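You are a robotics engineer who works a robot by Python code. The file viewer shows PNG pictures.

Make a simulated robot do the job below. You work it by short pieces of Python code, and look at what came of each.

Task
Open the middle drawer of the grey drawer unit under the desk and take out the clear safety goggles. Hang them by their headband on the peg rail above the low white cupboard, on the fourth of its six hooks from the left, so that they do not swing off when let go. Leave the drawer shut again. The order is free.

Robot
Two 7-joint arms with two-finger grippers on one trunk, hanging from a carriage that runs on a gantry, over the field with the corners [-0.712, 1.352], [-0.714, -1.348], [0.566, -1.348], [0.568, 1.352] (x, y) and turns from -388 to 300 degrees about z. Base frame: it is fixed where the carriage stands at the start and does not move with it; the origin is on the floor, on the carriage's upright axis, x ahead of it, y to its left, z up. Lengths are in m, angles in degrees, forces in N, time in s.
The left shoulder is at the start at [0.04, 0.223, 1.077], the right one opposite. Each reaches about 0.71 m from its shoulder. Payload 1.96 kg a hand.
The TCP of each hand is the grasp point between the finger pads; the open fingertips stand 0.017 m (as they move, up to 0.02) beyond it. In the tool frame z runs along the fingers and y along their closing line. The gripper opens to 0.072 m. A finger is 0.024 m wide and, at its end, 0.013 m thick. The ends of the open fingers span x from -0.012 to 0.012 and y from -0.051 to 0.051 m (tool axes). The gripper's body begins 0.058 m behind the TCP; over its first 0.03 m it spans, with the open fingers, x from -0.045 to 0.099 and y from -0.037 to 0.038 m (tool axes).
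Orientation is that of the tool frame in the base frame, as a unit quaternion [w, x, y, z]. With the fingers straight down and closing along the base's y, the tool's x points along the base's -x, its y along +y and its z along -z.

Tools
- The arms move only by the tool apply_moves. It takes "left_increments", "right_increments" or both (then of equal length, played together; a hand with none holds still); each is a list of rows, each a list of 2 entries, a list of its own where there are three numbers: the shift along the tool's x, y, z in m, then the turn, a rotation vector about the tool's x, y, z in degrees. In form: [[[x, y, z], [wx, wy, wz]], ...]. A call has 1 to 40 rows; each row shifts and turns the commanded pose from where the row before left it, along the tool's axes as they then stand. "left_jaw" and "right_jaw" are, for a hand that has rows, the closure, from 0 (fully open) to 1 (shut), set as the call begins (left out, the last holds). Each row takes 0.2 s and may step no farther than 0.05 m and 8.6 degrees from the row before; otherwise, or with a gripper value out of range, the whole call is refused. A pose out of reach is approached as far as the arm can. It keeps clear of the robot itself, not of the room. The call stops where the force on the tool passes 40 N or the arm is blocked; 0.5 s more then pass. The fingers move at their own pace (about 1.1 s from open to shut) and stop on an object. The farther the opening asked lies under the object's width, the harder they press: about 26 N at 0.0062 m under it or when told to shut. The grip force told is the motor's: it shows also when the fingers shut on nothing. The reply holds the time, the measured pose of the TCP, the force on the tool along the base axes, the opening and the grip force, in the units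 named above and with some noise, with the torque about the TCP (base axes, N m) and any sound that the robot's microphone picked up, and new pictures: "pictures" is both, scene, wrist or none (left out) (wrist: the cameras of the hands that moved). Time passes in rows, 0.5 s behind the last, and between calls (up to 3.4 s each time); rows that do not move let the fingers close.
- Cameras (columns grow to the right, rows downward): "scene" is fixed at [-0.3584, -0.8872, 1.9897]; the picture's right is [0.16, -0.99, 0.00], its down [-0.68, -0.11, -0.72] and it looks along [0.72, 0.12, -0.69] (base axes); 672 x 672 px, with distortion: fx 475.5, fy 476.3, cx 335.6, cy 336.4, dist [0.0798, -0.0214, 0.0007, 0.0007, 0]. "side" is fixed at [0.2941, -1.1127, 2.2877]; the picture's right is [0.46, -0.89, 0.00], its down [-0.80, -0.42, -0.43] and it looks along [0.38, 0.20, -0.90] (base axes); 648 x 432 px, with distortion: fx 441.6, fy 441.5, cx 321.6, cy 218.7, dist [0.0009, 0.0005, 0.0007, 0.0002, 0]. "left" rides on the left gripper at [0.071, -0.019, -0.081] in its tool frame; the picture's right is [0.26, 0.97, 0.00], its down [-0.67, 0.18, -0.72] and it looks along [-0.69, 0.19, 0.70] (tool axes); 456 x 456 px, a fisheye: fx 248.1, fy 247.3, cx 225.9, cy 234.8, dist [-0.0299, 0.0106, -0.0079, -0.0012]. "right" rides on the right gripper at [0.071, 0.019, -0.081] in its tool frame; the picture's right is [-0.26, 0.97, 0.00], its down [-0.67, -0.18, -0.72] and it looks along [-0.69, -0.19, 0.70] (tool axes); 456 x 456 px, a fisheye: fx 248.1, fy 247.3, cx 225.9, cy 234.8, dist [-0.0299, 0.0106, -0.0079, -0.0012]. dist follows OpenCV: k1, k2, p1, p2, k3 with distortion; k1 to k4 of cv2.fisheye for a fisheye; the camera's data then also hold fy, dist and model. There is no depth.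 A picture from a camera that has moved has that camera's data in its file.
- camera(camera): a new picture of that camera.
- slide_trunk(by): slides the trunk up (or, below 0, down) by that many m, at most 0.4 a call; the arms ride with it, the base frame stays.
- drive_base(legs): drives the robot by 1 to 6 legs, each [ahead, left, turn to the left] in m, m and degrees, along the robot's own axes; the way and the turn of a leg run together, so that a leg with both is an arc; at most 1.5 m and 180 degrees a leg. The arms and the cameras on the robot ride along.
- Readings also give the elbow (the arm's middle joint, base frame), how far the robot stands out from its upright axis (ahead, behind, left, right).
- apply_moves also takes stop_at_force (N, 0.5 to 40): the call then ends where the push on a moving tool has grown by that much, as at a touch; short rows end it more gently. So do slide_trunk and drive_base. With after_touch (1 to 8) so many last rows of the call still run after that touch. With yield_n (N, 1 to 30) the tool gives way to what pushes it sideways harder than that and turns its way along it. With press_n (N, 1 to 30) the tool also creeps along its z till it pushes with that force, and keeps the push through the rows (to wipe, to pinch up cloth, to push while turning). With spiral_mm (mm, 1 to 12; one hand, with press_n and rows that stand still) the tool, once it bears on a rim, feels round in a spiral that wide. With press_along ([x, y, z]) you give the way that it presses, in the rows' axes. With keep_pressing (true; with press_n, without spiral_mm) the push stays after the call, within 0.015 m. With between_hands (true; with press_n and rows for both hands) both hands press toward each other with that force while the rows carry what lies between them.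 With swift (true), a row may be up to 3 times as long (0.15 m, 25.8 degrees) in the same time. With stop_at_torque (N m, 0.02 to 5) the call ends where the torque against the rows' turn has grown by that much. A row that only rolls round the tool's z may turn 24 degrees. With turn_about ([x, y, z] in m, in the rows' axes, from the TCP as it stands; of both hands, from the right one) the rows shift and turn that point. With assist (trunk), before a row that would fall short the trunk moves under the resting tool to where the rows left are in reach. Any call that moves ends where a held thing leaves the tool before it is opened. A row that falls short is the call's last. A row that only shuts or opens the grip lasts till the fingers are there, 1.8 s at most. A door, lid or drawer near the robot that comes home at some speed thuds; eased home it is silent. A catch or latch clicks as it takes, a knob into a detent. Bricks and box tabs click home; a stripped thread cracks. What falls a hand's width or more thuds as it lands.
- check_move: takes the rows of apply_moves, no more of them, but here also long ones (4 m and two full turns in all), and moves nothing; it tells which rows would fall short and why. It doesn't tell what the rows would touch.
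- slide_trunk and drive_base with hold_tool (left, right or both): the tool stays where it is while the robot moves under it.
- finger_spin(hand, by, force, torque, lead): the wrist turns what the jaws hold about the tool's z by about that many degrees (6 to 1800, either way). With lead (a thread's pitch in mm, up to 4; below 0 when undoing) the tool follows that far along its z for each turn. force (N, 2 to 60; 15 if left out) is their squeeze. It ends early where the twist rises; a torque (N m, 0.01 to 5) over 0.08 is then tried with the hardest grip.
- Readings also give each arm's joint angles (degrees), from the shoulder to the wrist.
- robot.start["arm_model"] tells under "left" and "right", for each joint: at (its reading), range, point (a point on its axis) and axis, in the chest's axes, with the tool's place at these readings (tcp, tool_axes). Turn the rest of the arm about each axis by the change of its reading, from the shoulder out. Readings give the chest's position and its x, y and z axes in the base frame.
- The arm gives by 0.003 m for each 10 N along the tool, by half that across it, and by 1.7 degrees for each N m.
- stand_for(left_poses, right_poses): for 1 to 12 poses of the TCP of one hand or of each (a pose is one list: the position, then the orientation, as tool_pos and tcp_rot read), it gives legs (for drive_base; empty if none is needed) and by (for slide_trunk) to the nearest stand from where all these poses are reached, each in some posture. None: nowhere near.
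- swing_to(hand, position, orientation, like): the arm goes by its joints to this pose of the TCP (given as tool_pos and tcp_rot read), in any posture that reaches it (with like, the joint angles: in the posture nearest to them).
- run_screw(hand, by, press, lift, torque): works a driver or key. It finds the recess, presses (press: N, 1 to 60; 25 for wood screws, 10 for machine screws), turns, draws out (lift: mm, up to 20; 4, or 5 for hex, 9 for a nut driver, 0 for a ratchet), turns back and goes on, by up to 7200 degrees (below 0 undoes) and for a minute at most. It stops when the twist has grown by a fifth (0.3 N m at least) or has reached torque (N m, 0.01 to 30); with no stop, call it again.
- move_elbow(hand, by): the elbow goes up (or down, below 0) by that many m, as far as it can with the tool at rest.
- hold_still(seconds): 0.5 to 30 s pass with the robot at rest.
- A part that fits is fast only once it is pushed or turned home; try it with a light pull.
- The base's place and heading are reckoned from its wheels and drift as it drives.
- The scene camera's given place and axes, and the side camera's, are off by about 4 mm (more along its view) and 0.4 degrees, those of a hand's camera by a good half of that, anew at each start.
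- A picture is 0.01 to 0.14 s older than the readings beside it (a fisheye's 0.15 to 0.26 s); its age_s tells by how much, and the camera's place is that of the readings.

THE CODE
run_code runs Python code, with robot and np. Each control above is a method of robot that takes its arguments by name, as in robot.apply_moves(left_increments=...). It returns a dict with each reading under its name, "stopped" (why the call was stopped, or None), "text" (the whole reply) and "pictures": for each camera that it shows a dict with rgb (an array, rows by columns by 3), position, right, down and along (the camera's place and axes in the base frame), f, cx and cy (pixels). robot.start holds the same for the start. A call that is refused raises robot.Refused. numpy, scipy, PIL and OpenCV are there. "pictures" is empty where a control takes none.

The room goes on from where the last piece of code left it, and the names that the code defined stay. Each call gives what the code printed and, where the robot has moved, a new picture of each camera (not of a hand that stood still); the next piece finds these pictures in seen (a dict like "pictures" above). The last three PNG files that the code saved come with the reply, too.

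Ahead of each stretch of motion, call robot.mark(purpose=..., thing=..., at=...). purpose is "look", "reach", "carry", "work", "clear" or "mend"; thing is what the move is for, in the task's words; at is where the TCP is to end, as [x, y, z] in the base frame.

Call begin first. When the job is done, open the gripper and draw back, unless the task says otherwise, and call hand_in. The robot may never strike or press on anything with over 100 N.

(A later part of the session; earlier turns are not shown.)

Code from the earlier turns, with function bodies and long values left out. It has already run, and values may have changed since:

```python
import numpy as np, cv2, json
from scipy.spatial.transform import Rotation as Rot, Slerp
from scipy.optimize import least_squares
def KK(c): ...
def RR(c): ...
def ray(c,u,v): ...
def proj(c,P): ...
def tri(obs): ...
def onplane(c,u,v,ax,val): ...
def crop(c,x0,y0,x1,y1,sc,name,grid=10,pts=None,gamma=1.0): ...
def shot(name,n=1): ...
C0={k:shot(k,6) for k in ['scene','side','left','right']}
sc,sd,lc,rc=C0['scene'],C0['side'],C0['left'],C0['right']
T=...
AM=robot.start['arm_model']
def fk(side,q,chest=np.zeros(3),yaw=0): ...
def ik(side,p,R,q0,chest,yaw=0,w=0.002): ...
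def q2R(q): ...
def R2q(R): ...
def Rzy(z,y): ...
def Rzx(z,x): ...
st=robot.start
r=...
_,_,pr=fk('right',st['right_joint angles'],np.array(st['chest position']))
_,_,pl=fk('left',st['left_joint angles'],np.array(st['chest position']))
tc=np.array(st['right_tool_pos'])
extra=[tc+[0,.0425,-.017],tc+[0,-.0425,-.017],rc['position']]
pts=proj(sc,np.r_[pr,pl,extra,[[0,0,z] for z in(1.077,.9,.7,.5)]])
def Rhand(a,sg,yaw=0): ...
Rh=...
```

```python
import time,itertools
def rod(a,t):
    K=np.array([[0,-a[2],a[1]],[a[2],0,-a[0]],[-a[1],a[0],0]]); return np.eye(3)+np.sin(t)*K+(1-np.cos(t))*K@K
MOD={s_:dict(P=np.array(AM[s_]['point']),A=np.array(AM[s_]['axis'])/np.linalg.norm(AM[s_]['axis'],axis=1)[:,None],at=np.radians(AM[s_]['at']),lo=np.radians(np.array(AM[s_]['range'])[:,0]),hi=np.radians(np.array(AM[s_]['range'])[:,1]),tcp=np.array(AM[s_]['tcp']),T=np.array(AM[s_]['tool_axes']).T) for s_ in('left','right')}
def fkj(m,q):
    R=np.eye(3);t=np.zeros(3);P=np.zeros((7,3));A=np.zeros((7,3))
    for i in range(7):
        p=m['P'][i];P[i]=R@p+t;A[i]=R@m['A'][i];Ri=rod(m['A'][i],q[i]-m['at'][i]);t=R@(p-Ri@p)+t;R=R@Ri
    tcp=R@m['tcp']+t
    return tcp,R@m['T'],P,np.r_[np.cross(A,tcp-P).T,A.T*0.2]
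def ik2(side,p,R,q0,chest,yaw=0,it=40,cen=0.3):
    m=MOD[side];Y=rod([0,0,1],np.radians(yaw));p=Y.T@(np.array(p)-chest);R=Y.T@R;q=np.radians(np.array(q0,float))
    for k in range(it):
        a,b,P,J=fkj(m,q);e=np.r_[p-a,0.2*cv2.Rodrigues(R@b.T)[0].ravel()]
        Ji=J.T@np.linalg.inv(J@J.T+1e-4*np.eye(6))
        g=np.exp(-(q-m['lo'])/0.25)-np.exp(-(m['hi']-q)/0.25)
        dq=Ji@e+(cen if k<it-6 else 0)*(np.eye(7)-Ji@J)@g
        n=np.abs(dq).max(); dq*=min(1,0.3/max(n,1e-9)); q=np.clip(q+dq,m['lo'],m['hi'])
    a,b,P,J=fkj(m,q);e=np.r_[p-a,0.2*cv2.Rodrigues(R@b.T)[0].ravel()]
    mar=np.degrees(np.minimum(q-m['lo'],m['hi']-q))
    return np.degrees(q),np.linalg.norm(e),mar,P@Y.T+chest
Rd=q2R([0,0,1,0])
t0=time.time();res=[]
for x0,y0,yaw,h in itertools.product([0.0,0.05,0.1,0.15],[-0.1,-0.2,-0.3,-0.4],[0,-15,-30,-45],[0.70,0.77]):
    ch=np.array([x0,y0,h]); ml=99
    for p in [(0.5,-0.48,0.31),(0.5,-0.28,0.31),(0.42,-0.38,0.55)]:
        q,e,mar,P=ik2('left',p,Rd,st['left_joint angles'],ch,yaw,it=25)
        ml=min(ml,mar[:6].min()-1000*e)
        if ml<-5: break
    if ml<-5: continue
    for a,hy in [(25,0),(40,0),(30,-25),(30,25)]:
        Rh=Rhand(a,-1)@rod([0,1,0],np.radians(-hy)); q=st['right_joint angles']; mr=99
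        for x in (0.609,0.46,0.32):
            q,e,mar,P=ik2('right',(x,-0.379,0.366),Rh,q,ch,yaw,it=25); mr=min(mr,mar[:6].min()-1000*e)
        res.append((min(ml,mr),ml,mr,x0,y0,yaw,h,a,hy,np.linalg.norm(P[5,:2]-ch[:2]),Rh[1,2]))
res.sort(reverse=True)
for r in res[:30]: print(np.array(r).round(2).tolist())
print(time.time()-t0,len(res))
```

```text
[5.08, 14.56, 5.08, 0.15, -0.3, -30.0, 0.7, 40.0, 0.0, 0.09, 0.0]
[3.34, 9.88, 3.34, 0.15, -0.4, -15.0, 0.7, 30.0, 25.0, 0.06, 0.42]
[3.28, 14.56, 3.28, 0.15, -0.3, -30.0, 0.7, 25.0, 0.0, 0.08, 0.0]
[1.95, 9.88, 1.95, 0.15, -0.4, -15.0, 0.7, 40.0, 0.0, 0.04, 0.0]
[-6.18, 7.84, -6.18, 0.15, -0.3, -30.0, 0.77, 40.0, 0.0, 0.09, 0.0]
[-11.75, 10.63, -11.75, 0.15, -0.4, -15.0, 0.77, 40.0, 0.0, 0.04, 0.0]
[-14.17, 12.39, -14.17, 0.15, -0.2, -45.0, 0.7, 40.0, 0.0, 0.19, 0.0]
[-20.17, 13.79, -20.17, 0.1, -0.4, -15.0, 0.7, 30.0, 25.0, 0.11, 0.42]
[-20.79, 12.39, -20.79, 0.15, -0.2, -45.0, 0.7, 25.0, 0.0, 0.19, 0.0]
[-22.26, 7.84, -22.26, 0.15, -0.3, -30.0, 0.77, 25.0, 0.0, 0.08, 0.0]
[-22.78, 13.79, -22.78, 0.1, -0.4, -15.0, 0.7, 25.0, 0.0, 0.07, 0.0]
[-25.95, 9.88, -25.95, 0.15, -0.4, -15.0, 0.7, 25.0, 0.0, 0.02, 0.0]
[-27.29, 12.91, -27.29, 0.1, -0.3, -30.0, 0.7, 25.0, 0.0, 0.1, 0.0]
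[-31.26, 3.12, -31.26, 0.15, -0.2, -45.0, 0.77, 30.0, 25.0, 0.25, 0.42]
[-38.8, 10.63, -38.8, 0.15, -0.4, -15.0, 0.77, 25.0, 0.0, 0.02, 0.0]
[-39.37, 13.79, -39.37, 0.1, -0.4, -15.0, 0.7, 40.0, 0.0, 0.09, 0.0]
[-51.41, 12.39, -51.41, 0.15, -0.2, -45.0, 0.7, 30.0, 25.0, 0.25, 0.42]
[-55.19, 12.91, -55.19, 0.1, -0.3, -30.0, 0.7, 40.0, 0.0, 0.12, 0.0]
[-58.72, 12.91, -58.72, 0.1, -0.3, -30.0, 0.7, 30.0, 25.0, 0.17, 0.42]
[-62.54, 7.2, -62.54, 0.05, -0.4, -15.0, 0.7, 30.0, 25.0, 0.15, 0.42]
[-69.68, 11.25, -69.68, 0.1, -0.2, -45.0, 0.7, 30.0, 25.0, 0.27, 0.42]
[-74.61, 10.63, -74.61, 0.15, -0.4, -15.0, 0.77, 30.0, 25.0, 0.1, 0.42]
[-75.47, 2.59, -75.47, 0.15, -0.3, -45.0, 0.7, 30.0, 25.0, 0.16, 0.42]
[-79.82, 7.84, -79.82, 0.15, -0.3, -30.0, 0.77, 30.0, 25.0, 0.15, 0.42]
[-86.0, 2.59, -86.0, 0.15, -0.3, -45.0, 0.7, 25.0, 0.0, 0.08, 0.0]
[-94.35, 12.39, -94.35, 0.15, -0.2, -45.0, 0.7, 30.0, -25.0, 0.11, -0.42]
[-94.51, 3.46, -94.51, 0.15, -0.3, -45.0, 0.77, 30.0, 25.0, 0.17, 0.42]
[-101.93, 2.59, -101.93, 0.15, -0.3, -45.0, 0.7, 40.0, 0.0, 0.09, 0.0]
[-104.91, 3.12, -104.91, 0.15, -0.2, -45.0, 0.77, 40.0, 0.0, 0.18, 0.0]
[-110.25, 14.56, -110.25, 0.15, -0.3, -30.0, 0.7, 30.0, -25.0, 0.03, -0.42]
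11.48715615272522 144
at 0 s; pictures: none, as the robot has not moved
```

```python
for z in (0.9,0.8,0.7,0.6): print(z,onplane(sc,31,515+3,2,z),onplane(sc,0,561+3,2,z))
def tclear(P,ch,yaw):
    Y=rod([0,0,1],np.radians(yaw)); L=(P-ch)@Y
    return np.hypot(np.maximum(L[:,0]-0.09,0),np.maximum(np.abs(L[:,1])-0.10,0)).min()
t0=time.time();res=[]
Rl=rod([0.5,0.87,0],np.radians(-15))@Rd
print(Rl[:,2])
for x0,y0,yaw,h in itertools.product([0.03,0.06,0.09,0.12],[-0.25,-0.3,-0.35,-0.4],[0,-8,-16,-24],[0.69]):
    ch=np.array([x0,y0,h]); ml=[]
    for p,R_ in [((0.47,-0.38,0.31),Rd),((0.5,-0.48,0.31),Rl),((0.42,-0.33,0.55),Rd)]:
        q,e,mar,P=ik2('left',p,R_,st['left_joint angles'],ch,yaw,it=25)
        ml.append(mar[:6].min()-1000*e)
    if ml[0]<0: continue
    for a,hy in [(25,15),(35,15),(25,30),(35,30)]:
        Rh=Rhand(a,-1)@rod([0,1,0],np.radians(-hy)); q=st['right_joint angles']; mr=[]
        for x in (0.607,0.46,0.33):
            q,e,mar,P=ik2('right',(x,-0.40,0.366),Rh,q,ch,yaw,it=25); mr.append(mar[:6].min()-1000*e)
        res.append((min(min(ml),min(mr)),*ml,*mr,x0,y0,yaw,h,a,hy,tclear(P[3:],ch,yaw)))
res.sort(reverse=True)
for r in res[:30]: print(np.array(r).round(2).tolist())
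print(time.time()-t0,len(res))
```

```text
0.9 [ 0.0588 -0.104   0.9   ] [-0.0427 -0.1036  0.9   ]
0.8 [ 0.0971 -0.0322  0.8   ] [-0.0137 -0.0317  0.8   ]
0.7 [0.1353 0.0397 0.7   ] [0.0152 0.0402 0.7   ]
0.6 [0.1736 0.1116 0.6   ] [0.0442 0.1121 0.6   ]
[ 0.2252 -0.1294 -0.9657]
[14.93, 26.47, 14.98, 14.93, 15.49, 22.74, 15.08, 0.12, -0.35, -16.0, 0.69, 35.0, 15.0, 0.01]
[14.18, 25.33, 14.89, 22.02, 14.18, 24.47, 19.43, 0.09, -0.4, -8.0, 0.69, 35.0, 15.0, 0.02]
[12.85, 26.29, 15.99, 14.96, 16.1, 24.22, 12.85, 0.12, -0.4, -8.0, 0.69, 35.0, 15.0, 0.0]
[12.82, 26.2, 14.34, 21.18, 12.82, 24.17, 14.06, 0.09, -0.35, -16.0, 0.69, 35.0, 15.0, 0.04]
[11.04, 23.54, 12.54, 29.53, 11.04, 24.32, 24.75, 0.06, -0.4, -8.0, 0.69, 35.0, 15.0, 0.05]
[10.49, 25.33, 14.89, 22.02, 12.1, 15.64, 10.49, 0.09, -0.4, -8.0, 0.69, 25.0, 15.0, 0.0]
[9.98, 23.54, 12.54, 29.53, 9.98, 17.35, 13.68, 0.06, -0.4, -8.0, 0.69, 25.0, 15.0, 0.03]
[9.15, 26.2, 14.34, 21.18, 11.22, 13.53, 9.15, 0.09, -0.35, -16.0, 0.69, 25.0, 15.0, 0.02]
[8.61, 25.15, 12.47, 27.96, 8.61, 24.16, 14.78, 0.06, -0.35, -16.0, 0.69, 35.0, 15.0, 0.06]
[8.02, 26.47, 14.98, 14.93, 12.87, 8.02, 8.3, 0.12, -0.35, -16.0, 0.69, 25.0, 15.0, 0.0]
[7.75, 20.71, 8.04, 30.96, 7.75, 23.77, 9.92, 0.03, -0.4, -8.0, 0.69, 35.0, 30.0, 0.1]
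[7.69, 17.81, 7.69, 23.17, 21.92, 16.37, 11.63, 0.12, -0.4, 0.0, 0.69, 35.0, 30.0, 0.0]
[7.08, 34.57, 23.78, 13.59, 7.08, 20.02, 16.79, 0.09, -0.4, -16.0, 0.69, 35.0, 15.0, 0.02]
[6.8, 34.68, 23.68, 6.8, 10.49, 19.74, 16.49, 0.12, -0.4, -16.0, 0.69, 35.0, 15.0, 0.0]
[6.8, 34.68, 23.68, 6.8, 8.39, 9.25, 8.76, 0.12, -0.4, -16.0, 0.69, 25.0, 15.0, 0.0]
[6.6, 35.03, 23.15, 6.83, 9.34, 19.79, 6.6, 0.12, -0.35, -24.0, 0.69, 35.0, 15.0, 0.02]
[6.14, 34.57, 23.78, 13.59, 6.14, 11.92, 6.92, 0.09, -0.4, -16.0, 0.69, 25.0, 15.0, 0.01]
[5.99, 17.81, 7.69, 23.17, 20.54, 29.8, 5.99, 0.12, -0.4, 0.0, 0.69, 35.0, 15.0, 0.0]
[5.98, 17.84, 5.98, 23.06, 20.26, 24.88, 12.69, 0.12, -0.35, -8.0, 0.69, 35.0, 15.0, 0.0]
[5.71, 20.71, 8.04, 30.96, 5.71, 18.21, 13.34, 0.03, -0.4, -8.0, 0.69, 25.0, 15.0, 0.06]
[5.51, 20.71, 8.04, 30.96, 5.51, 23.16, 25.05, 0.03, -0.4, -8.0, 0.69, 35.0, 15.0, 0.08]
[5.0, 25.15, 12.47, 27.96, 9.13, 24.02, 5.0, 0.06, -0.35, -16.0, 0.69, 35.0, 30.0, 0.09]
[4.91, 25.15, 12.47, 27.96, 8.05, 16.66, 4.91, 0.06, -0.35, -16.0, 0.69, 25.0, 15.0, 0.05]
[4.9, 35.03, 23.15, 6.83, 7.91, 8.36, 4.9, 0.12, -0.35, -24.0, 0.69, 25.0, 15.0, 0.0]
[4.84, 35.62, 23.73, 12.79, 4.84, 20.06, 5.76, 0.09, -0.35, -24.0, 0.69, 35.0, 15.0, 0.04]
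[4.66, 26.75, 14.02, 16.65, 11.97, 9.62, 4.66, 0.12, -0.3, -24.0, 0.69, 25.0, 15.0, 0.02]
[4.59, 15.74, 4.59, 30.55, 20.83, 23.35, 8.07, 0.09, -0.4, 0.0, 0.69, 35.0, 30.0, 0.03]
[4.59, 15.74, 4.59, 30.55, 19.55, 29.52, 12.27, 0.09, -0.4, 0.0, 0.69, 35.0, 15.0, 0.01]
[4.59, 15.74, 4.59, 30.55, 17.11, 5.95, 8.89, 0.09, -0.4, 0.0, 0.69, 25.0, 30.0, 0.01]
[4.12, 26.58, 12.0, 28.09, 4.12, 24.01, 18.48, 0.06, -0.3, -24.0, 0.69, 35.0, 30.0, 0.12]
13.17521619796753 196
at 0 s; pictures: none, as the robot has not moved
```

```python
from scipy.interpolate import CubicSpline, PchipInterpolator
from scipy.spatial.transform import RotationSpline
S=dict(robot.start)
def upd(r,show=True):
    global S
    for k,v in r.items():
        if k not in('pictures',): S[k]=v
    if show: print(r['text'])
    return r
def pose(side): return np.array(S[side+'_tool_pos'],float),q2R(S[side+'_tcp_rot'])
def to_rows(p0,R0,poses):
    rows=[];p,R=p0,R0
    for p1,R1 in poses:
        rows.append([(R.T@(p1-p)).tolist(),np.degrees(Rot.from_matrix(R.T@R1).as_rotvec()).tolist()]);p,R=p1,R1
    return rows
def path(way,n=None,v=0.035,w=7.0,ease=0.25):
    """way: [(p,R),...] from the start pose; a smooth curve through them, eased at both ends"""
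    Ps=np.array([a for a,b in way],float);Rs=Rot.from_matrix([b for a,b in way])
    d=[max(np.linalg.norm(Ps[i+1]-Ps[i])/v,np.degrees((Rs[i].inv()*Rs[i+1]).magnitude())/w,1e-3) for i in range(len(way)-1)]
    t=np.r_[0,np.cumsum(d)]
    fp=PchipInterpolator(t,Ps); fr=Slerp(t,Rs)
    tt=np.linspace(0,t[-1],600);pp=fp(tt);rr=fr(tt)
    ds=np.maximum(np.linalg.norm(np.diff(pp,axis=0),axis=1)/v,np.degrees((rr[:-1].inv()*rr[1:]).magnitude())/w)+1e-9
    s_=np.r_[0,np.cumsum(ds)]
    if n is None: n=max(2,int(np.ceil(s_[-1]/(1-ease))))
    u=(np.arange(n)+.5)/n; sp=np.minimum(1,np.minimum(u,1-u)/max(ease,1e-6)); sp=np.cumsum(sp)/sp.sum()*s_[-1]
    ti=np.clip(np.interp(sp,s_,tt),0,t[-1])
    return [(fp(x),fr(x).as_matrix()) for x in ti]
def Rz(a): return rod([0,0,1],np.radians(a))
ch=np.array([0.08,-0.39,1.077]);yaw=-9
pl_=Rz(yaw)@(np.array(S['left_tool_pos'])-[0,0,1.077])+ch;pr_=Rz(yaw)@(np.array(S['right_tool_pos'])-[0,0,1.077])+ch
print(pl_,pr_)
q=S['left_joint angles']
for h in np.linspace(1.077,0.69,9):
    q,e,mar,P=ik2('left',pl_,Rz(yaw)@Rd,q,np.r_[ch[:2],h],yaw,it=15,cen=.1);print(round(h,2),q.round(0),round(e,4),mar.min().round(0),P[3])
ch[2]=0.69
Rh=Rhand(33,-1)@rod([0,1,0],np.radians(-15));print(Rh)
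ph=np.array([0.607,-0.395,0.366])
q=S['right_joint angles']
for p_,R_ in path([(pr_-[0,0,.387],Rz(yaw)@Rd),(ph-0.09*Rh[:,2],Rh)])[::2]+[(ph,Rh),(ph-[.15,0,0],Rh),(ph-[.29,0,0],Rh)]:
    q,e,mar,P=ik2('right',p_,R_,q,ch,yaw,it=15,cen=.1);print(p_,q.round(0),round(e,4),mar.min().round(0),P[3],P[4])
```

```text
[ 0.3834 -0.458   0.6635] [ 0.3733 -0.8221  0.647 ]
1.08 [ 85. -15.  48.  78.  49.  -4.   6.] 0.0 8.0 [ 0.3824 -0.2995  1.0385]
1.03 [ 92. -11.  54.  86.  54.  -5.   8.] 0.0 12.0 [ 0.3915 -0.2877  1.023 ]
0.98 [100.  -9.  60.  93.  58.  -8.  11.] 0.0 14.0 [ 0.394  -0.2781  1.0095]
0.93 [108.  -7.  64.  98.  60. -14.  14.] 0.0 16.0 [ 0.3902 -0.2696  0.9978]
0.88 [116.  -5.  67. 101.  60. -21.  16.] 0.0 18.0 [ 0.38   -0.261   0.9864]
0.84 [124.  -4.  69. 102.  60. -29.  17.] 0.0 19.0 [ 0.3641 -0.2521  0.9727]
0.79 [133.  -3.  70. 101.  60. -38.  16.] 0.0 20.0 [ 0.3433 -0.2442  0.9552]
0.74 [141.  -2.  70.  98.  60. -47.  14.] 0.0 21.0 [ 0.3184 -0.2391  0.9328]
0.69 [149.  -3.  68.  92.  60. -57.  10.] 0.0 20.0 [ 0.2899 -0.2393  0.9052]
[[ 0.2171 -0.5446  0.8101]
 [-0.9659  0.      0.2588]
 [-0.141  -0.8387 -0.5261]]
[ 0.3741 -0.8201  0.2608] [ 97.  24.  -6.  83.  -3. -13. -24.] 0.0 47.0 [ 0.3034 -0.7605  0.6928] [ 0.3596 -0.8108  0.5013]
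[ 0.3806 -0.8038  0.267 ] [100.  21.  -6.  88.  -2.  -8. -26.] 0.0 44.0 [ 0.3091 -0.751   0.7026] [ 0.3617 -0.7919  0.5079]
[ 0.3936 -0.7712  0.2793] [103.  16.  -4.  96.   0.   2. -29.] 0.0 39.0 [ 0.319  -0.7301  0.7186] [ 0.3645 -0.7546  0.5194]
[ 0.4118 -0.7255  0.2967] [106.  10.  -0. 103.   4.  13. -33.] 0.0 33.0 [ 0.3291 -0.6996  0.7348] [ 0.3663 -0.7033  0.5324]
[ 0.4304 -0.6787  0.3145] [108.   4.   6. 108.  10.  23. -36.] 0.0 27.0 [ 0.335  -0.6709  0.7452] [ 0.3661 -0.6532  0.5426]
[ 0.449  -0.6319  0.3322] [109.  -0.  13. 111.  17.  31. -40.] 0.0 23.0 [ 0.3378 -0.6479  0.7501] [ 0.3647 -0.6068  0.5502]
[ 0.4677 -0.5851  0.35  ] [109.  -3.  21. 111.  24.  38. -47.] 0.0 20.0 [ 0.3394 -0.6315  0.7498] [ 0.3634 -0.5662  0.5561]
[ 0.4863 -0.5383  0.3678] [108.  -5.  28. 109.  29.  43. -57.] 0.0 18.0 [ 0.3407 -0.6204  0.7461] [ 0.3644 -0.5333  0.5612]
[ 0.5049 -0.4915  0.3855] [107.  -7.  33. 105.  28.  47. -71.] 0.0 16.0 [ 0.3416 -0.6119  0.7416] [ 0.3693 -0.5087  0.5657]
[ 0.5211 -0.4508  0.401 ] [106.  -8.  36. 102.  23.  48. -87.] 0.0 15.0 [ 0.3422 -0.606   0.7376] [ 0.3772 -0.4937  0.5687]
[ 0.5309 -0.4264  0.4103] [104.  -7.  38.  99.  18.  48. -99.] 0.0 16.0 [ 0.3432 -0.6069  0.7323] [ 0.384  -0.4879  0.5694]
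[ 0.5341 -0.4183  0.4133] [ 103.   -5.   40.   98.   17.   49. -106.] 0.0 18.0 [ 0.3444 -0.615   0.7253] [ 0.3872 -0.4887  0.5686]
[ 0.607 -0.395  0.366] [  87.  -12.   38.   64.    9.   33. -117.] 0.0 11.0 [ 0.3423 -0.5845  0.6537] [ 0.4419 -0.4713  0.5137]
[ 0.457 -0.395  0.366] [  88.   -4.   45.  103.   18.   66. -113.] 0.0 19.0 [ 0.3452 -0.6173  0.6615] [ 0.3317 -0.4712  0.5171]
[ 0.317 -0.395  0.366] [  69.   -1.   51.  122.   29.   97. -116.] 0.0 18.0 [ 0.3228 -0.6279  0.5811] [ 0.2243 -0.4662  0.5003]
at 0 s; pictures: none, as the robot has not moved
```

```python
robot.mark(purpose='reach',thing='handle of the middle drawer',at=[0.607,-0.395,0.366])
r=upd(robot.drive_base(legs=[[0.10,-0.38,-9]]))
if not r['stopped']:
    r=upd(robot.slide_trunk(by=-0.38,hold_tool='left'))
```

```text
clock: 3.0
left_tool_pos: [0.3746, -0.4514, 0.6635]
left_tcp_rot: [0.0, 0.079, 0.997, 0.001]
left_contact_force: [0.1, 0.5, -0.7]
left_wrist_torque: [-0.03, 0.01, 0.01]
left_gripper_width: 0.0722
left_finger_force: 0.0
left_joint angles: [87.2, -16.3, 44.5, 78.3, 45.4, -5.6, 8.0]
left_elbow: [0.3705, -0.2999, 1.0449]
right_tool_pos: [0.3628, -0.8165, 0.647]
right_tcp_rot: [-0.001, 0.079, 0.997, 0.0]
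right_contact_force: [0.1, 0.4, 0.3]
right_wrist_torque: [0.02, -0.03, 0.0]
right_gripper_width: 0.0719
right_finger_force: 0.0
right_joint angles: [97.2, 24.0, -6.7, 82.9, -3.9, -13.6, -23.7]
right_elbow: [0.2943, -0.7548, 1.0805]
trunk travel left (down, up): [-0.4, 0.44]
robot x, y, heading: [0.0716, -0.3842, -9.1]
stands out: [0.401, 0.094, 0.286, 0.432]
chest position: [0.0707, -0.3839, 1.0772]
chest axes: [[0.9876, -0.1572, -0.0001], [0.1572, 0.9876, 0.0002], [0.0, -0.0002, 1.0]]
clock: 9.3
left_tool_pos: [0.3741, -0.4525, 0.6636]
left_tcp_rot: [0.0, 0.08, 0.997, 0.001]
left_contact_force: [-1.1, 0.6, 0.2]
left_wrist_torque: [0.0, 0.0, -0.01]
left_gripper_width: 0.0722
left_finger_force: 0.1
left_joint angles: [142.1, -2.8, 75.4, 90.0, 71.8, -52.1, 4.5]
left_elbow: [0.3002, -0.2348, 0.8961]
right_tool_pos: [0.3635, -0.8176, 0.2681]
right_tcp_rot: [0.0, 0.08, 0.997, 0.0]
right_contact_force: [-0.1, 0.8, 0.0]
right_wrist_torque: [-0.02, 0.01, 0.02]
right_gripper_width: 0.0719
right_finger_force: 0.1
right_joint angles: [97.3, 24.0, -6.8, 83.0, -3.9, -13.6, -23.7]
right_elbow: [0.2922, -0.7564, 0.7004]
trunk travel left (down, up): [-0.02, 0.82]
robot x, y, heading: [0.0716, -0.3844, -9.1]
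stands out: [0.402, 0.094, 0.277, 0.433]
chest position: [0.0715, -0.3841, 0.6966]
chest axes: [[0.9876, -0.1573, 0.0], [0.1573, 0.9876, 0.0], [0.0, 0.0, 1.0]]
at 9 s; pictures: scene, right, left, side
```

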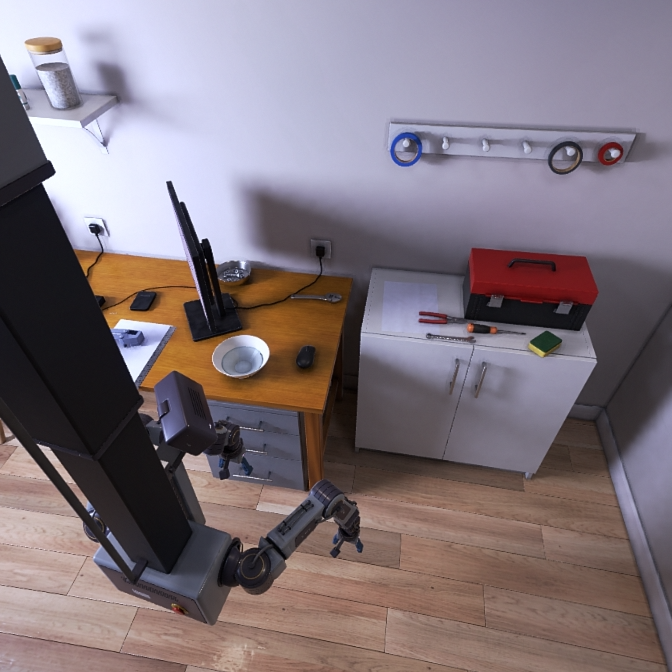

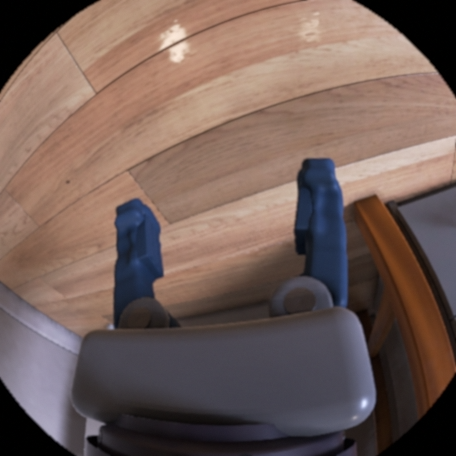

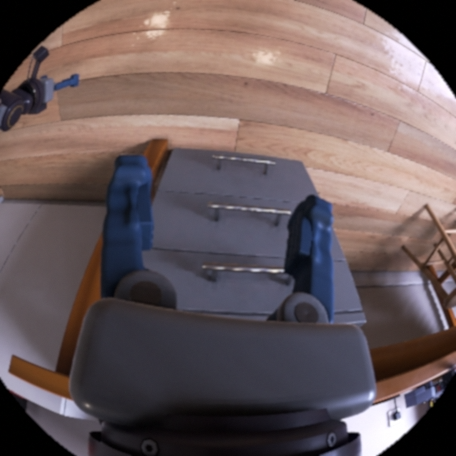

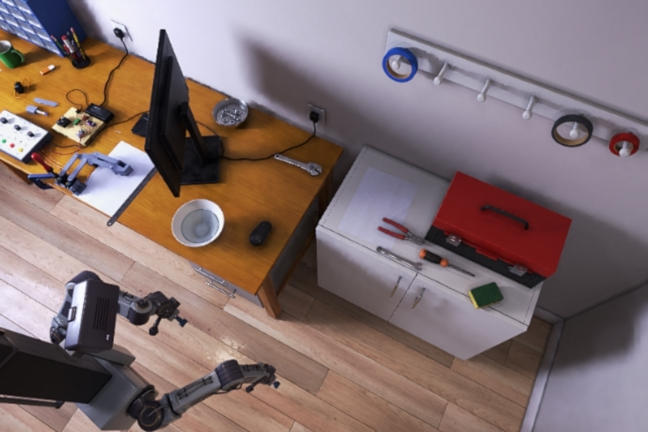

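```python
L1=shot('left',4)
H=[[0.6083,-0.4662,0.3665],[0.609,-0.293,0.3665],[0.6497,-0.4456,0.3631],[0.650,-0.315,0.3635]]
print(proj(L1,H))
crop(L1,180,140,320,300,6,'a.png',pts=proj(L1,H),gamma=.8)
Rh=Rhand(33,-1)@rod([0,1,0],np.radians(-15));ph=np.array([0.607,-0.395,0.366])
pR=path([pose('right'),(ph-0.085*Rh[:,2],Rh)])
rowsR=to_rows(*pose('right'),pR+[(ph,Rh),(ph-[.1,0,0],Rh),(ph-[.2,0,0],Rh),(ph-[.25,0,0],Rh),(ph-[.3,0,0],Rh),(ph-[.33,0,0],Rh)])
print(len(pR))
Rlw=Rz(-45)@Rd; plw=np.array([0.43,-0.24,0.60])
pL=path([pose('left'),(plw,Rlw)],n=len(pR))
rowsL=to_rows(*pose('left'),pL+[pL[-1]]*6)
print(robot.check_move(right_increments=rowsR,left_increments=rowsL)['text'])
```

```text
[[206.6205 204.5822]
 [291.3158 212.5761]
 [215.4962 219.7367]
 [276.232  225.0024]]
23
every row is in reach
at 9 s; pictures: scene, side, a.png
```

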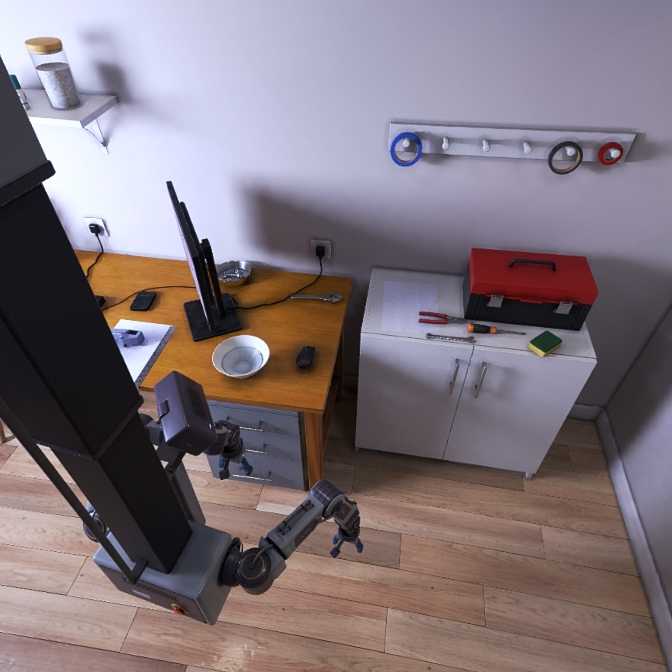

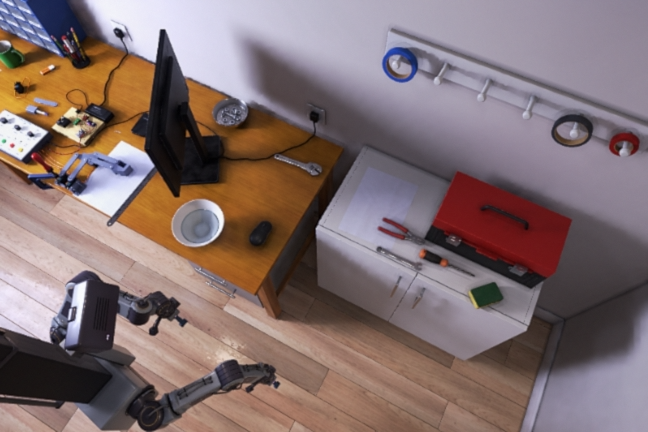

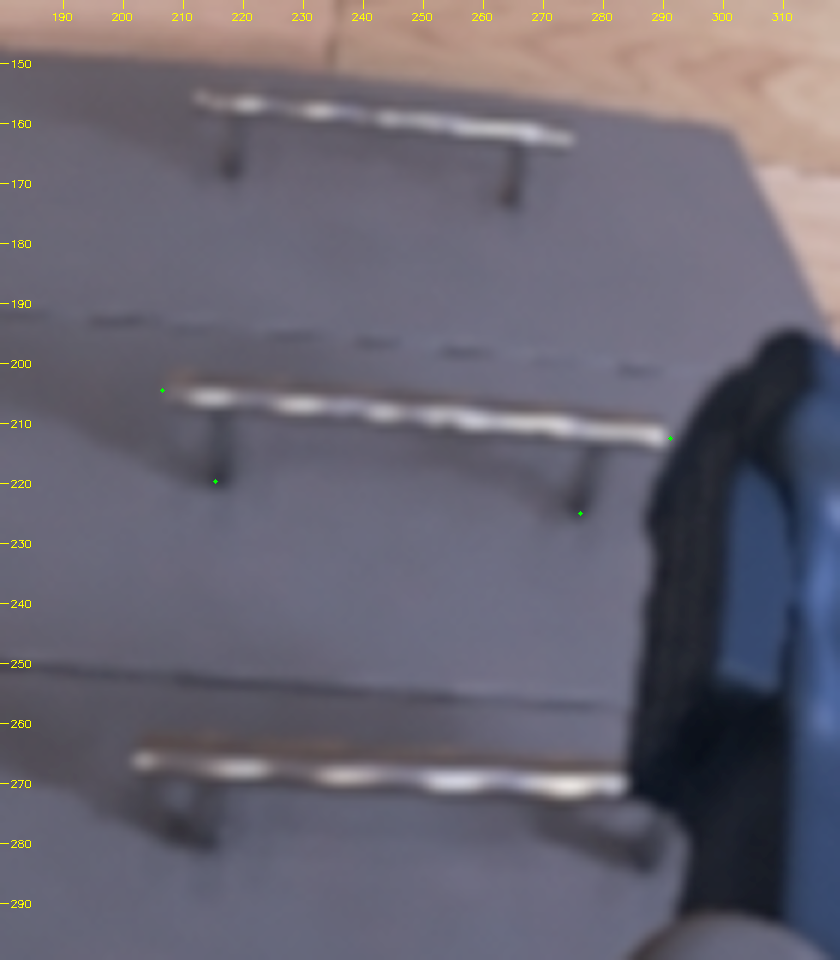

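```python
print('ruler end',onplane(sd,109,224,2,0.775))
q=S['left_joint angles']
q,e,mar,P=ik2('left',plw,Rlw,q,np.array(S['chest position']),-9.1,cen=.05);print(q,P[3:])
ph=np.array([0.607,-0.395,0.3635])
pR=path([pose('right'),(ph-0.08*Rh[:,2],Rh)],v=0.042,w=8)
plw=np.array([0.42,-0.25,0.60])
pL=path([pose('left'),(plw,Rlw)],n=len(pR))
robot.mark(purpose='reach',thing='handle of the middle drawer',at=ph.tolist())
r=upd(robot.apply_moves(right_increments=to_rows(*pose('right'),pR),left_increments=to_rows(*pose('left'),pL),right_jaw=0.45))
```

```text
ruler end [ 0.5399 -0.0788  0.775 ]
[147.5333  34.7977  49.9737 120.1331  65.5605 -37.6546 -48.8955] [[ 0.3017 -0.0626  0.8778]
 [ 0.3877 -0.2428  0.828 ]
 [ 0.43   -0.24    0.773 ]
 [ 0.43   -0.24    0.718 ]]
clock: 13.9
left_tool_pos: [0.4204, -0.249, 0.6001]
left_tcp_rot: [-0.002, 0.38, 0.925, -0.002]
left_contact_force: [-0.2, -0.3, -0.3]
left_wrist_torque: [0.0, -0.01, 0.02]
left_gripper_width: 0.0722
left_finger_force: 0.0
left_joint angles: [147.3, 34.1, 51.6, 121.9, 64.4, -37.8, -45.2]
left_elbow: [0.3007, -0.065, 0.8812]
right_tool_pos: [0.5404, -0.4135, 0.4049]
right_tcp_rot: [-0.417, 0.661, -0.571, 0.252]
right_contact_force: [-0.1, 0.4, -0.3]
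right_wrist_torque: [0.01, 0.03, -0.02]
right_gripper_width: 0.0399
right_finger_force: 0.1
right_joint angles: [102.9, -11.5, 31.8, 91.6, 11.6, 45.0, -100.6]
right_elbow: [0.334, -0.5841, 0.7329]
left joints allow a turn about the tool's z of: [130.0, -220.0]
right joints allow a turn about the tool's z of: [320.0, -90.0]
trunk travel left (down, up): [-0.02, 0.82]
robot x, y, heading: [0.0716, -0.3844, -9.1]
stands out: [0.507, 0.094, 0.421, 0.283]
chest position: [0.0713, -0.3837, 0.6985]
chest axes: [[0.9876, -0.1573, 0.0], [0.1573, 0.9876, 0.0], [0.0, 0.0, 1.0]]
at 14 s; pictures: scene, right, left, side
```

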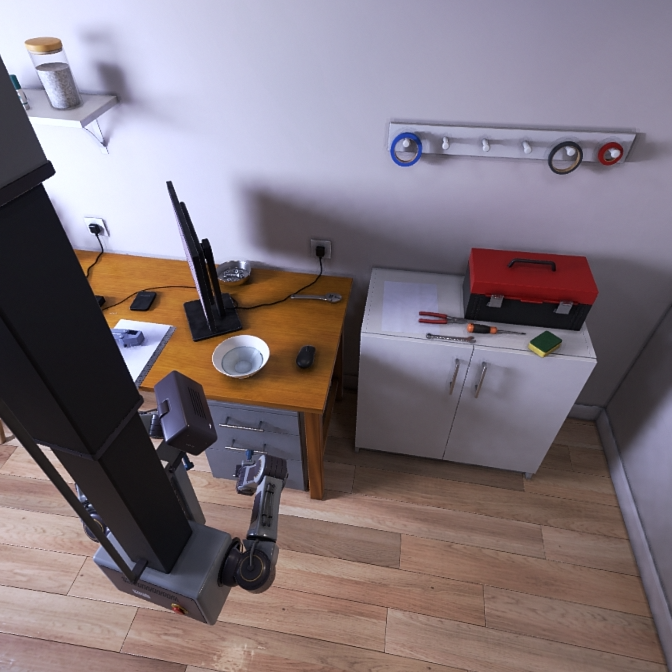

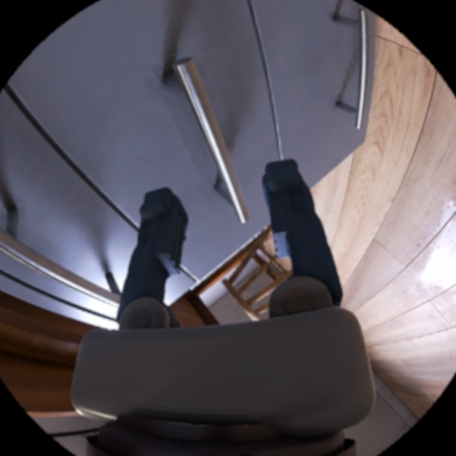

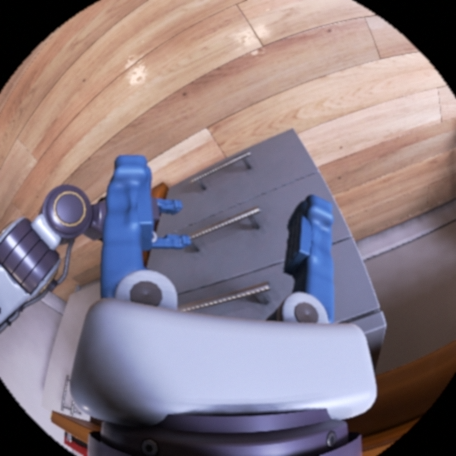

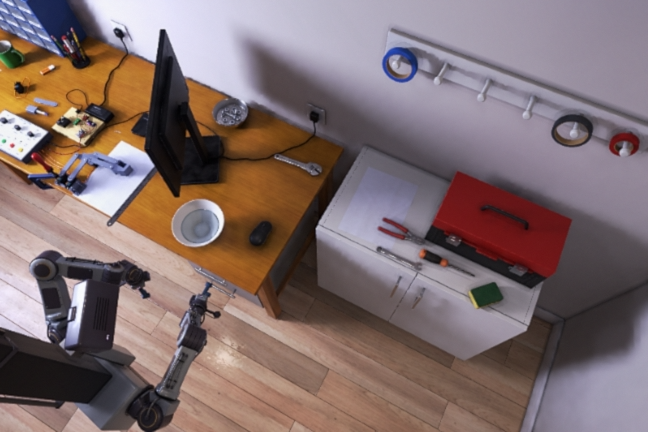

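```python
R2=shot('right',3);L2=shot('left',3)
H=[[0.608,-0.4662,0.3635],[0.608,-0.293,0.3635],[0.6497,-0.4456,0.3631],[0.650,-0.315,0.3635]]
print(proj(R2,H),proj(L2,H))
crop(R2,140,40,300,240,5,'a.png',pts=proj(R2,H),gamma=.7)
crop(L2,160,180,290,270,7,'b.png',pts=proj(L2,H),gamma=.8)
```

```text
[[188.8142  50.1293]
 [248.9623 214.3119]
 [171.2503  70.2697]
 [219.7318 180.0834]] [[175.5855 242.571 ]
 [258.7228 208.1088]
 [196.583  251.5089]
 [257.2069 228.5893]]
at 14 s; pictures: a.png, b.png
```

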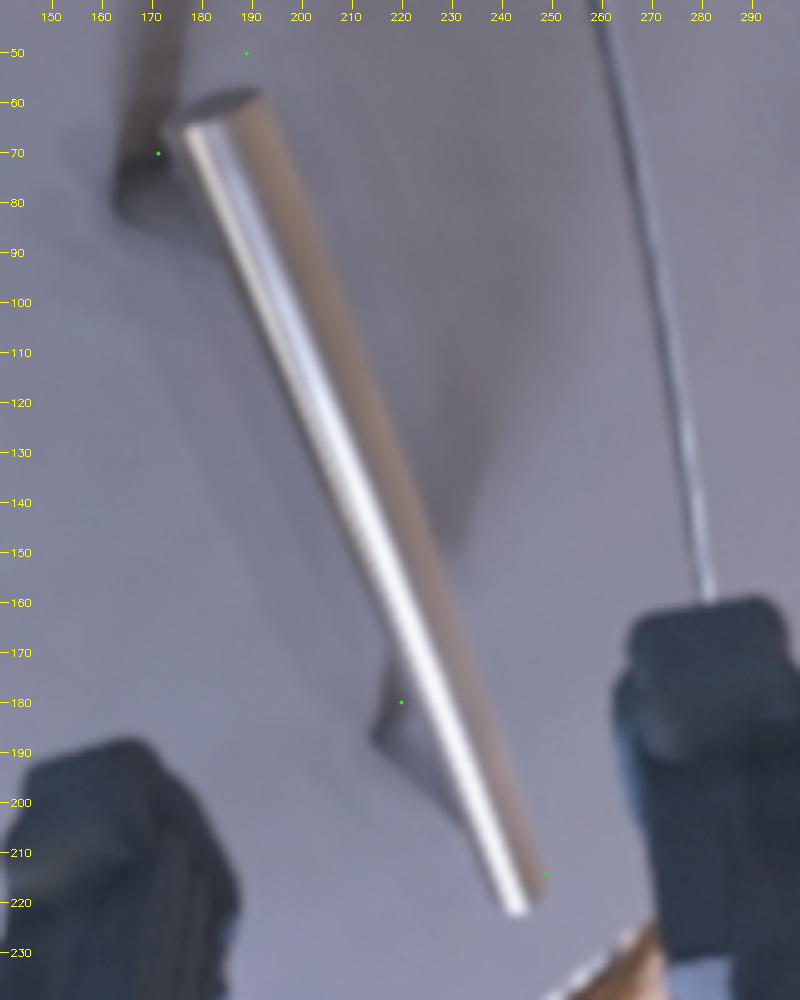

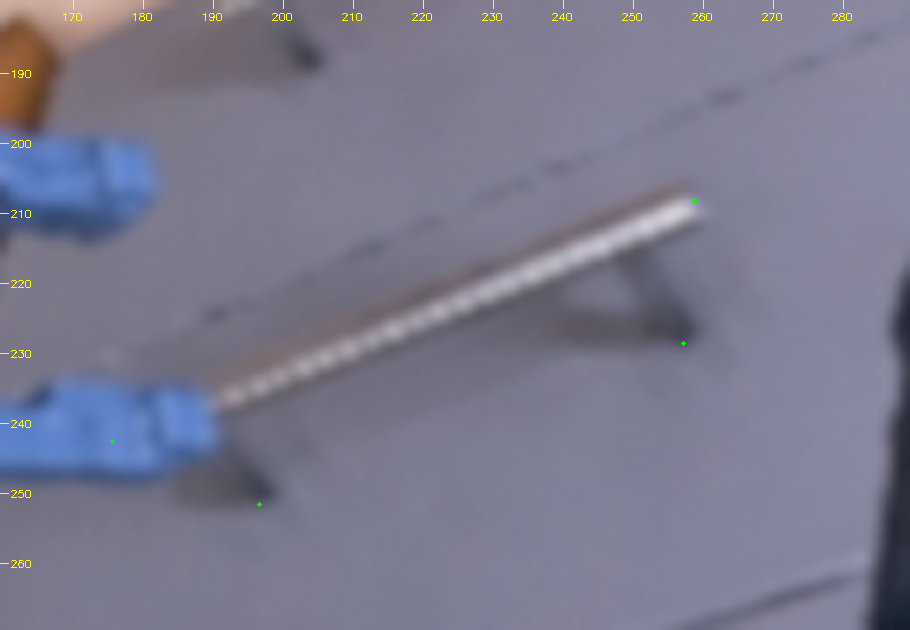

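```python
for k,o in {'R':[(R2,184.5,60.5),(L1,207.5,204.3)],'L':[(R2,244.5,221),(L1,290.5,211.5),(L2,258.5,208.7)],'Rp':[(R2,167,78),(L1,215.5,218.5),(L2,196.5,249.5)],'Lp':[(R2,217,187),(L1,275.5,223.5),(L2,256.5,226.5)]}.items():
    print(k,*tri(o))
print(R2['position'],L2['position'])
pp,RRh=pose('right'); print(RRh.T@(R2['position']-pp), RRh.T@R2['along'])
tip=[pp+RRh@[0,s_*0.0265,0.019] for s_ in(1,-1)]
print(proj(R2,tip),proj(L2,tip))
```

```text
R [ 0.6032 -0.4631  0.3703] [-0.1788 -0.1668  0.7272 -0.3922]
L [ 0.6042 -0.294   0.3713] [ 0.8064 -0.2735  1.4535  0.7991 -0.8432  1.0936]
Rp [ 0.6427 -0.4438  0.37  ] [ 1.0569 -0.0803  1.0126  1.0594 -1.491   2.3677]
Lp [ 0.6427 -0.3159  0.3701] [ 1.5551 -0.2447  1.6029  1.1234 -1.1399  2.2669]
[ 0.4786 -0.5041  0.4228] [ 0.3567 -0.2115  0.6804]
[ 0.0712  0.0187 -0.0833] [-0.6908 -0.188   0.6983]
[[278.6683 181.2082]
 [178.9094 202.9102]] [[177.69   211.0628]
 [184.5949 241.3275]]
at 14 s; pictures: none, as the robot has not moved
```

```python
def f(x):
    c=np.array(x[:3]);return np.r_[proj(R2,c+[0,-.084,0])-[184.5,60.5],proj(R2,c+[0,.084,0])-[244.5,221]]
r=least_squares(f,[.605,-.379,.368]);print(r.x,r.fun)
tp=[pp+RRh@[x_,s_*y_,0.018] for s_ in(1,-1) for y_ in(0.020,0.033) for x_ in(0.012,)]
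print(proj(R2,tp))
crop(R2,120,140,340,320,5,'a.png',pts=proj(R2,tp),gamma=.5)
```

```text
[ 0.6033 -0.379   0.3708] [-0.8314  0.3524  1.6129 -0.5846]
[[261.9185 164.4831]
 [288.8648 159.3279]
 [181.6381 183.1432]
 [158.4109 189.4789]]
at 14 s; pictures: a.png
```

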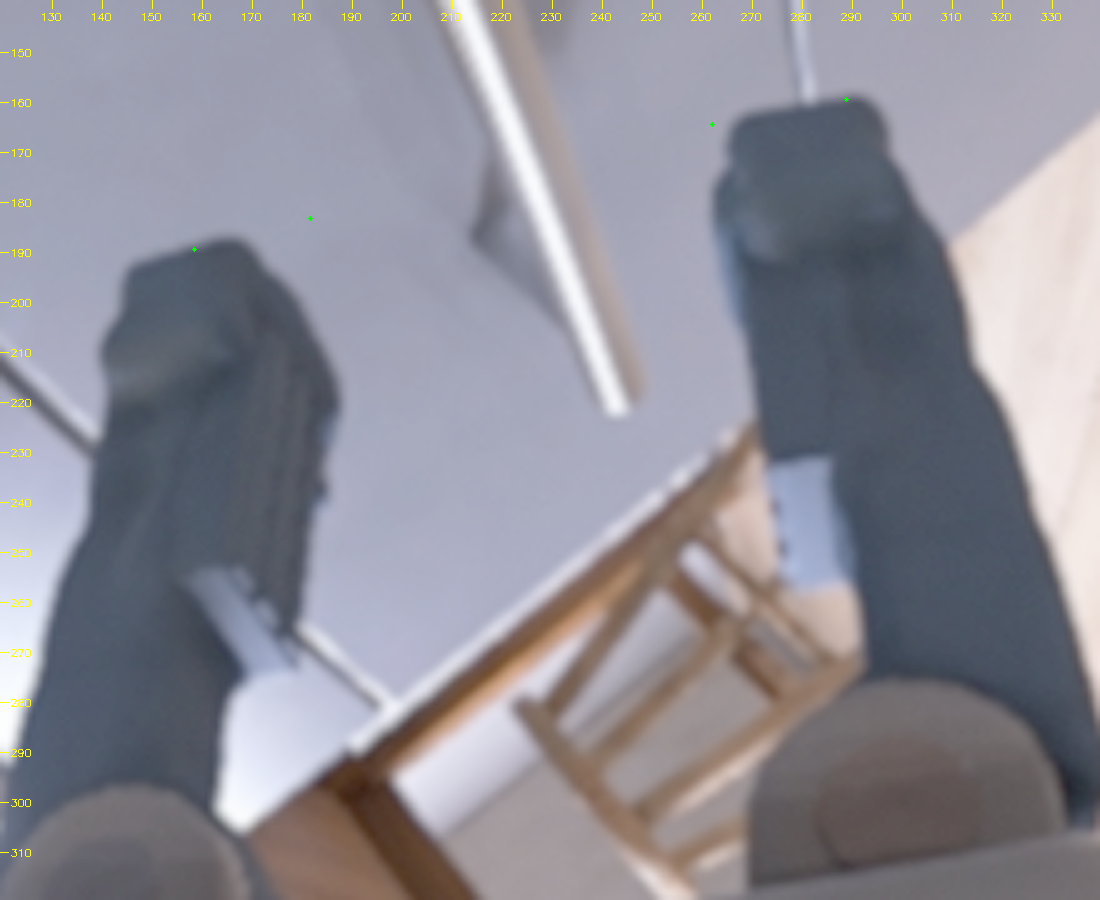

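```python
ph=np.array([0.602,-0.395,0.3705])
robot.mark(purpose='reach',thing='handle of the middle drawer',at=ph.tolist())
pR=path([pose('right'),(ph-0.03*Rh[:,2],Rh),(ph,Rh)],v=0.02,ease=.35)
r=upd(robot.apply_moves(right_increments=to_rows(*pose('right'),pR),right_jaw=0.56),False)
print(r['stopped'],r['right_tool_pos'],r['right_contact_force'],r['right_gripper_width'])
if not r['stopped'] and np.linalg.norm(r['right_contact_force'])<5:
    r=upd(robot.apply_moves(right_increments=[[[0,0,0],[0,0,0]]],right_jaw=1.0))
```

```text
None [0.6025, -0.3948, 0.3702] [0.1, 0.0, 0.0] 0.032
clock: 16.6
left_tool_pos: [0.4206, -0.2492, 0.5998]
left_tcp_rot: [-0.002, 0.38, 0.925, -0.002]
left_contact_force: [-0.3, 0.0, 0.2]
left_mean force: [0.06, -0.04, 0.1]
left_wrist_torque: [-0.02, 0.01, -0.01]
left_gripper_width: 0.0722
left_finger_force: 0.1
left_joint angles: [147.2, 34.1, 51.9, 121.8, 64.7, -37.9, -45.2]
left_elbow: [0.3017, -0.0662, 0.8775]
right_tool_pos: [0.6039, -0.3969, 0.3717]
right_tcp_rot: [-0.415, 0.658, -0.574, 0.255]
right_contact_force: [1.5, -0.9, 3.4]
right_mean force: [0.56, -0.01, 0.69]
right_wrist_torque: [0.02, 0.02, -0.05]
right_gripper_width: 0.0112
right_finger_force: 24.2
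right_joint angles: [87.4, -13.4, 34.5, 63.0, 8.3, 31.8, -113.2]
right_elbow: [0.3346, -0.5737, 0.6605]
right joints allow a turn about the tool's z of: [260.0, -80.0]
trunk travel left (down, up): [-0.02, 0.82]
robot x, y, heading: [0.0716, -0.3844, -9.1]
stands out: [0.557, 0.094, 0.421, 0.284]
chest position: [0.0703, -0.3838, 0.6962]
chest axes: [[0.9876, -0.1573, 0.0002], [0.1573, 0.9876, 0.0], [-0.0002, 0.0, 1.0]]
at 17 s; pictures: scene, right, side
```

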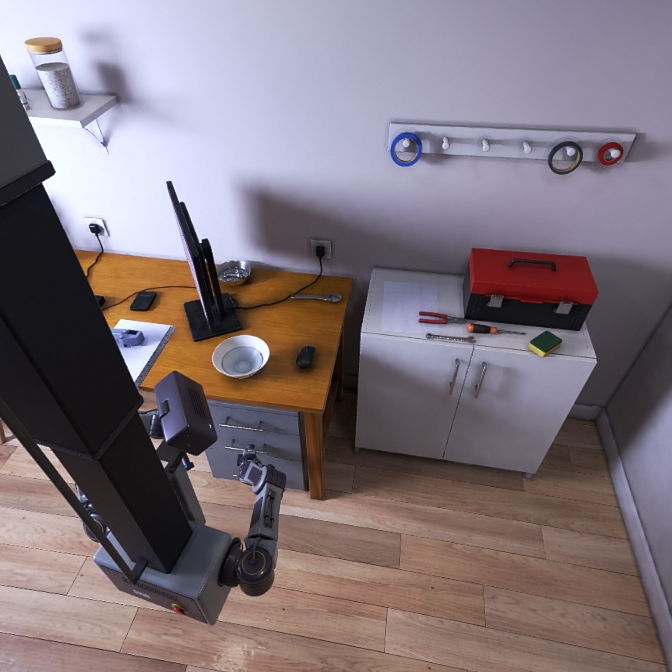

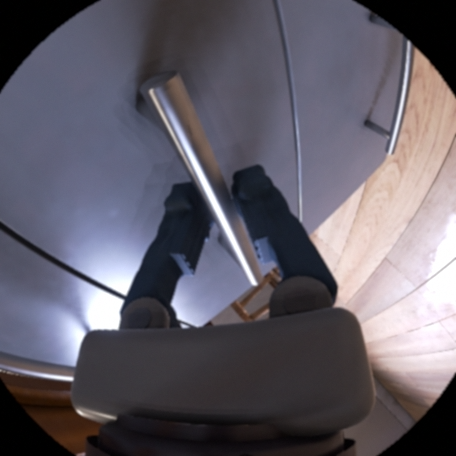

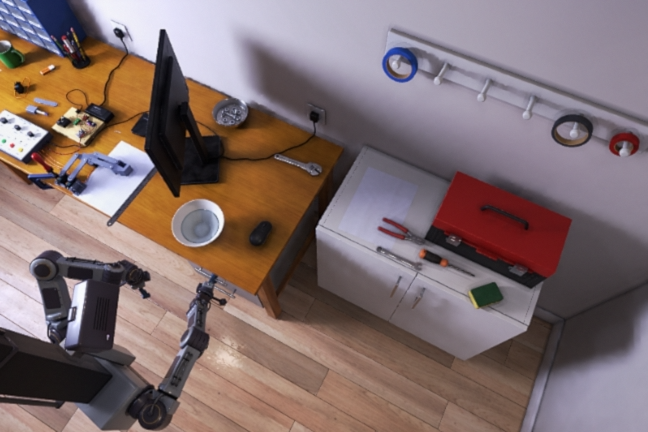

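```python
p_shut,R_shut=pose('right')
pR=path([(p_shut,R_shut),(p_shut-[0.28,0,0],R_shut)],v=0.022,ease=.28)
rows=to_rows(p_shut,R_shut,pR);print(len(rows),robot.check_move(right_increments=rows)['text'])
robot.mark(purpose='work',thing='middle drawer',at=pR[-1][0].tolist())
r=upd(robot.apply_moves(right_increments=rows,yield_n=10))
L3=shot('left',4);crop(L3,60,60,400,340,3,'a.png',grid=20,gamma=.8)
```

```text
18 every row is in reach
clock: 20.6
left_tool_pos: [0.4211, -0.2499, 0.5995]
left_tcp_rot: [-0.002, 0.38, 0.925, -0.002]
left_contact_force: [0.0, 0.3, 0.2]
left_wrist_torque: [0.03, -0.02, 0.01]
left_gripper_width: 0.0722
left_finger_force: 0.1
left_joint angles: [147.2, 34.1, 51.9, 121.8, 64.6, -37.9, -45.2]
left_elbow: [0.3017, -0.0662, 0.8775]
right_tool_pos: [0.3254, -0.3965, 0.3716]
right_tcp_rot: [-0.416, 0.658, -0.573, 0.256]
right_contact_force: [3.8, 1.4, 2.7]
right_wrist_torque: [0.02, -0.11, -0.02]
right_gripper_width: 0.0112
right_finger_force: 25.7
right_joint angles: [70.8, 0.1, 51.9, 120.4, 35.0, 94.5, -109.7]
right_elbow: [0.315, -0.6297, 0.5964]
right joints allow a turn about the tool's z of: [330.0, -80.0]
trunk travel left (down, up): [-0.02, 0.82]
robot x, y, heading: [0.0716, -0.3844, -9.1]
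stands out: [0.371, 0.094, 0.422, 0.285]
chest position: [0.0725, -0.3835, 0.6962]
chest axes: [[0.9876, -0.1573, 0.0007], [0.1573, 0.9876, 0.0004], [-0.0007, -0.0003, 1.0]]
at 21 s; pictures: scene, right, side, a.png
```

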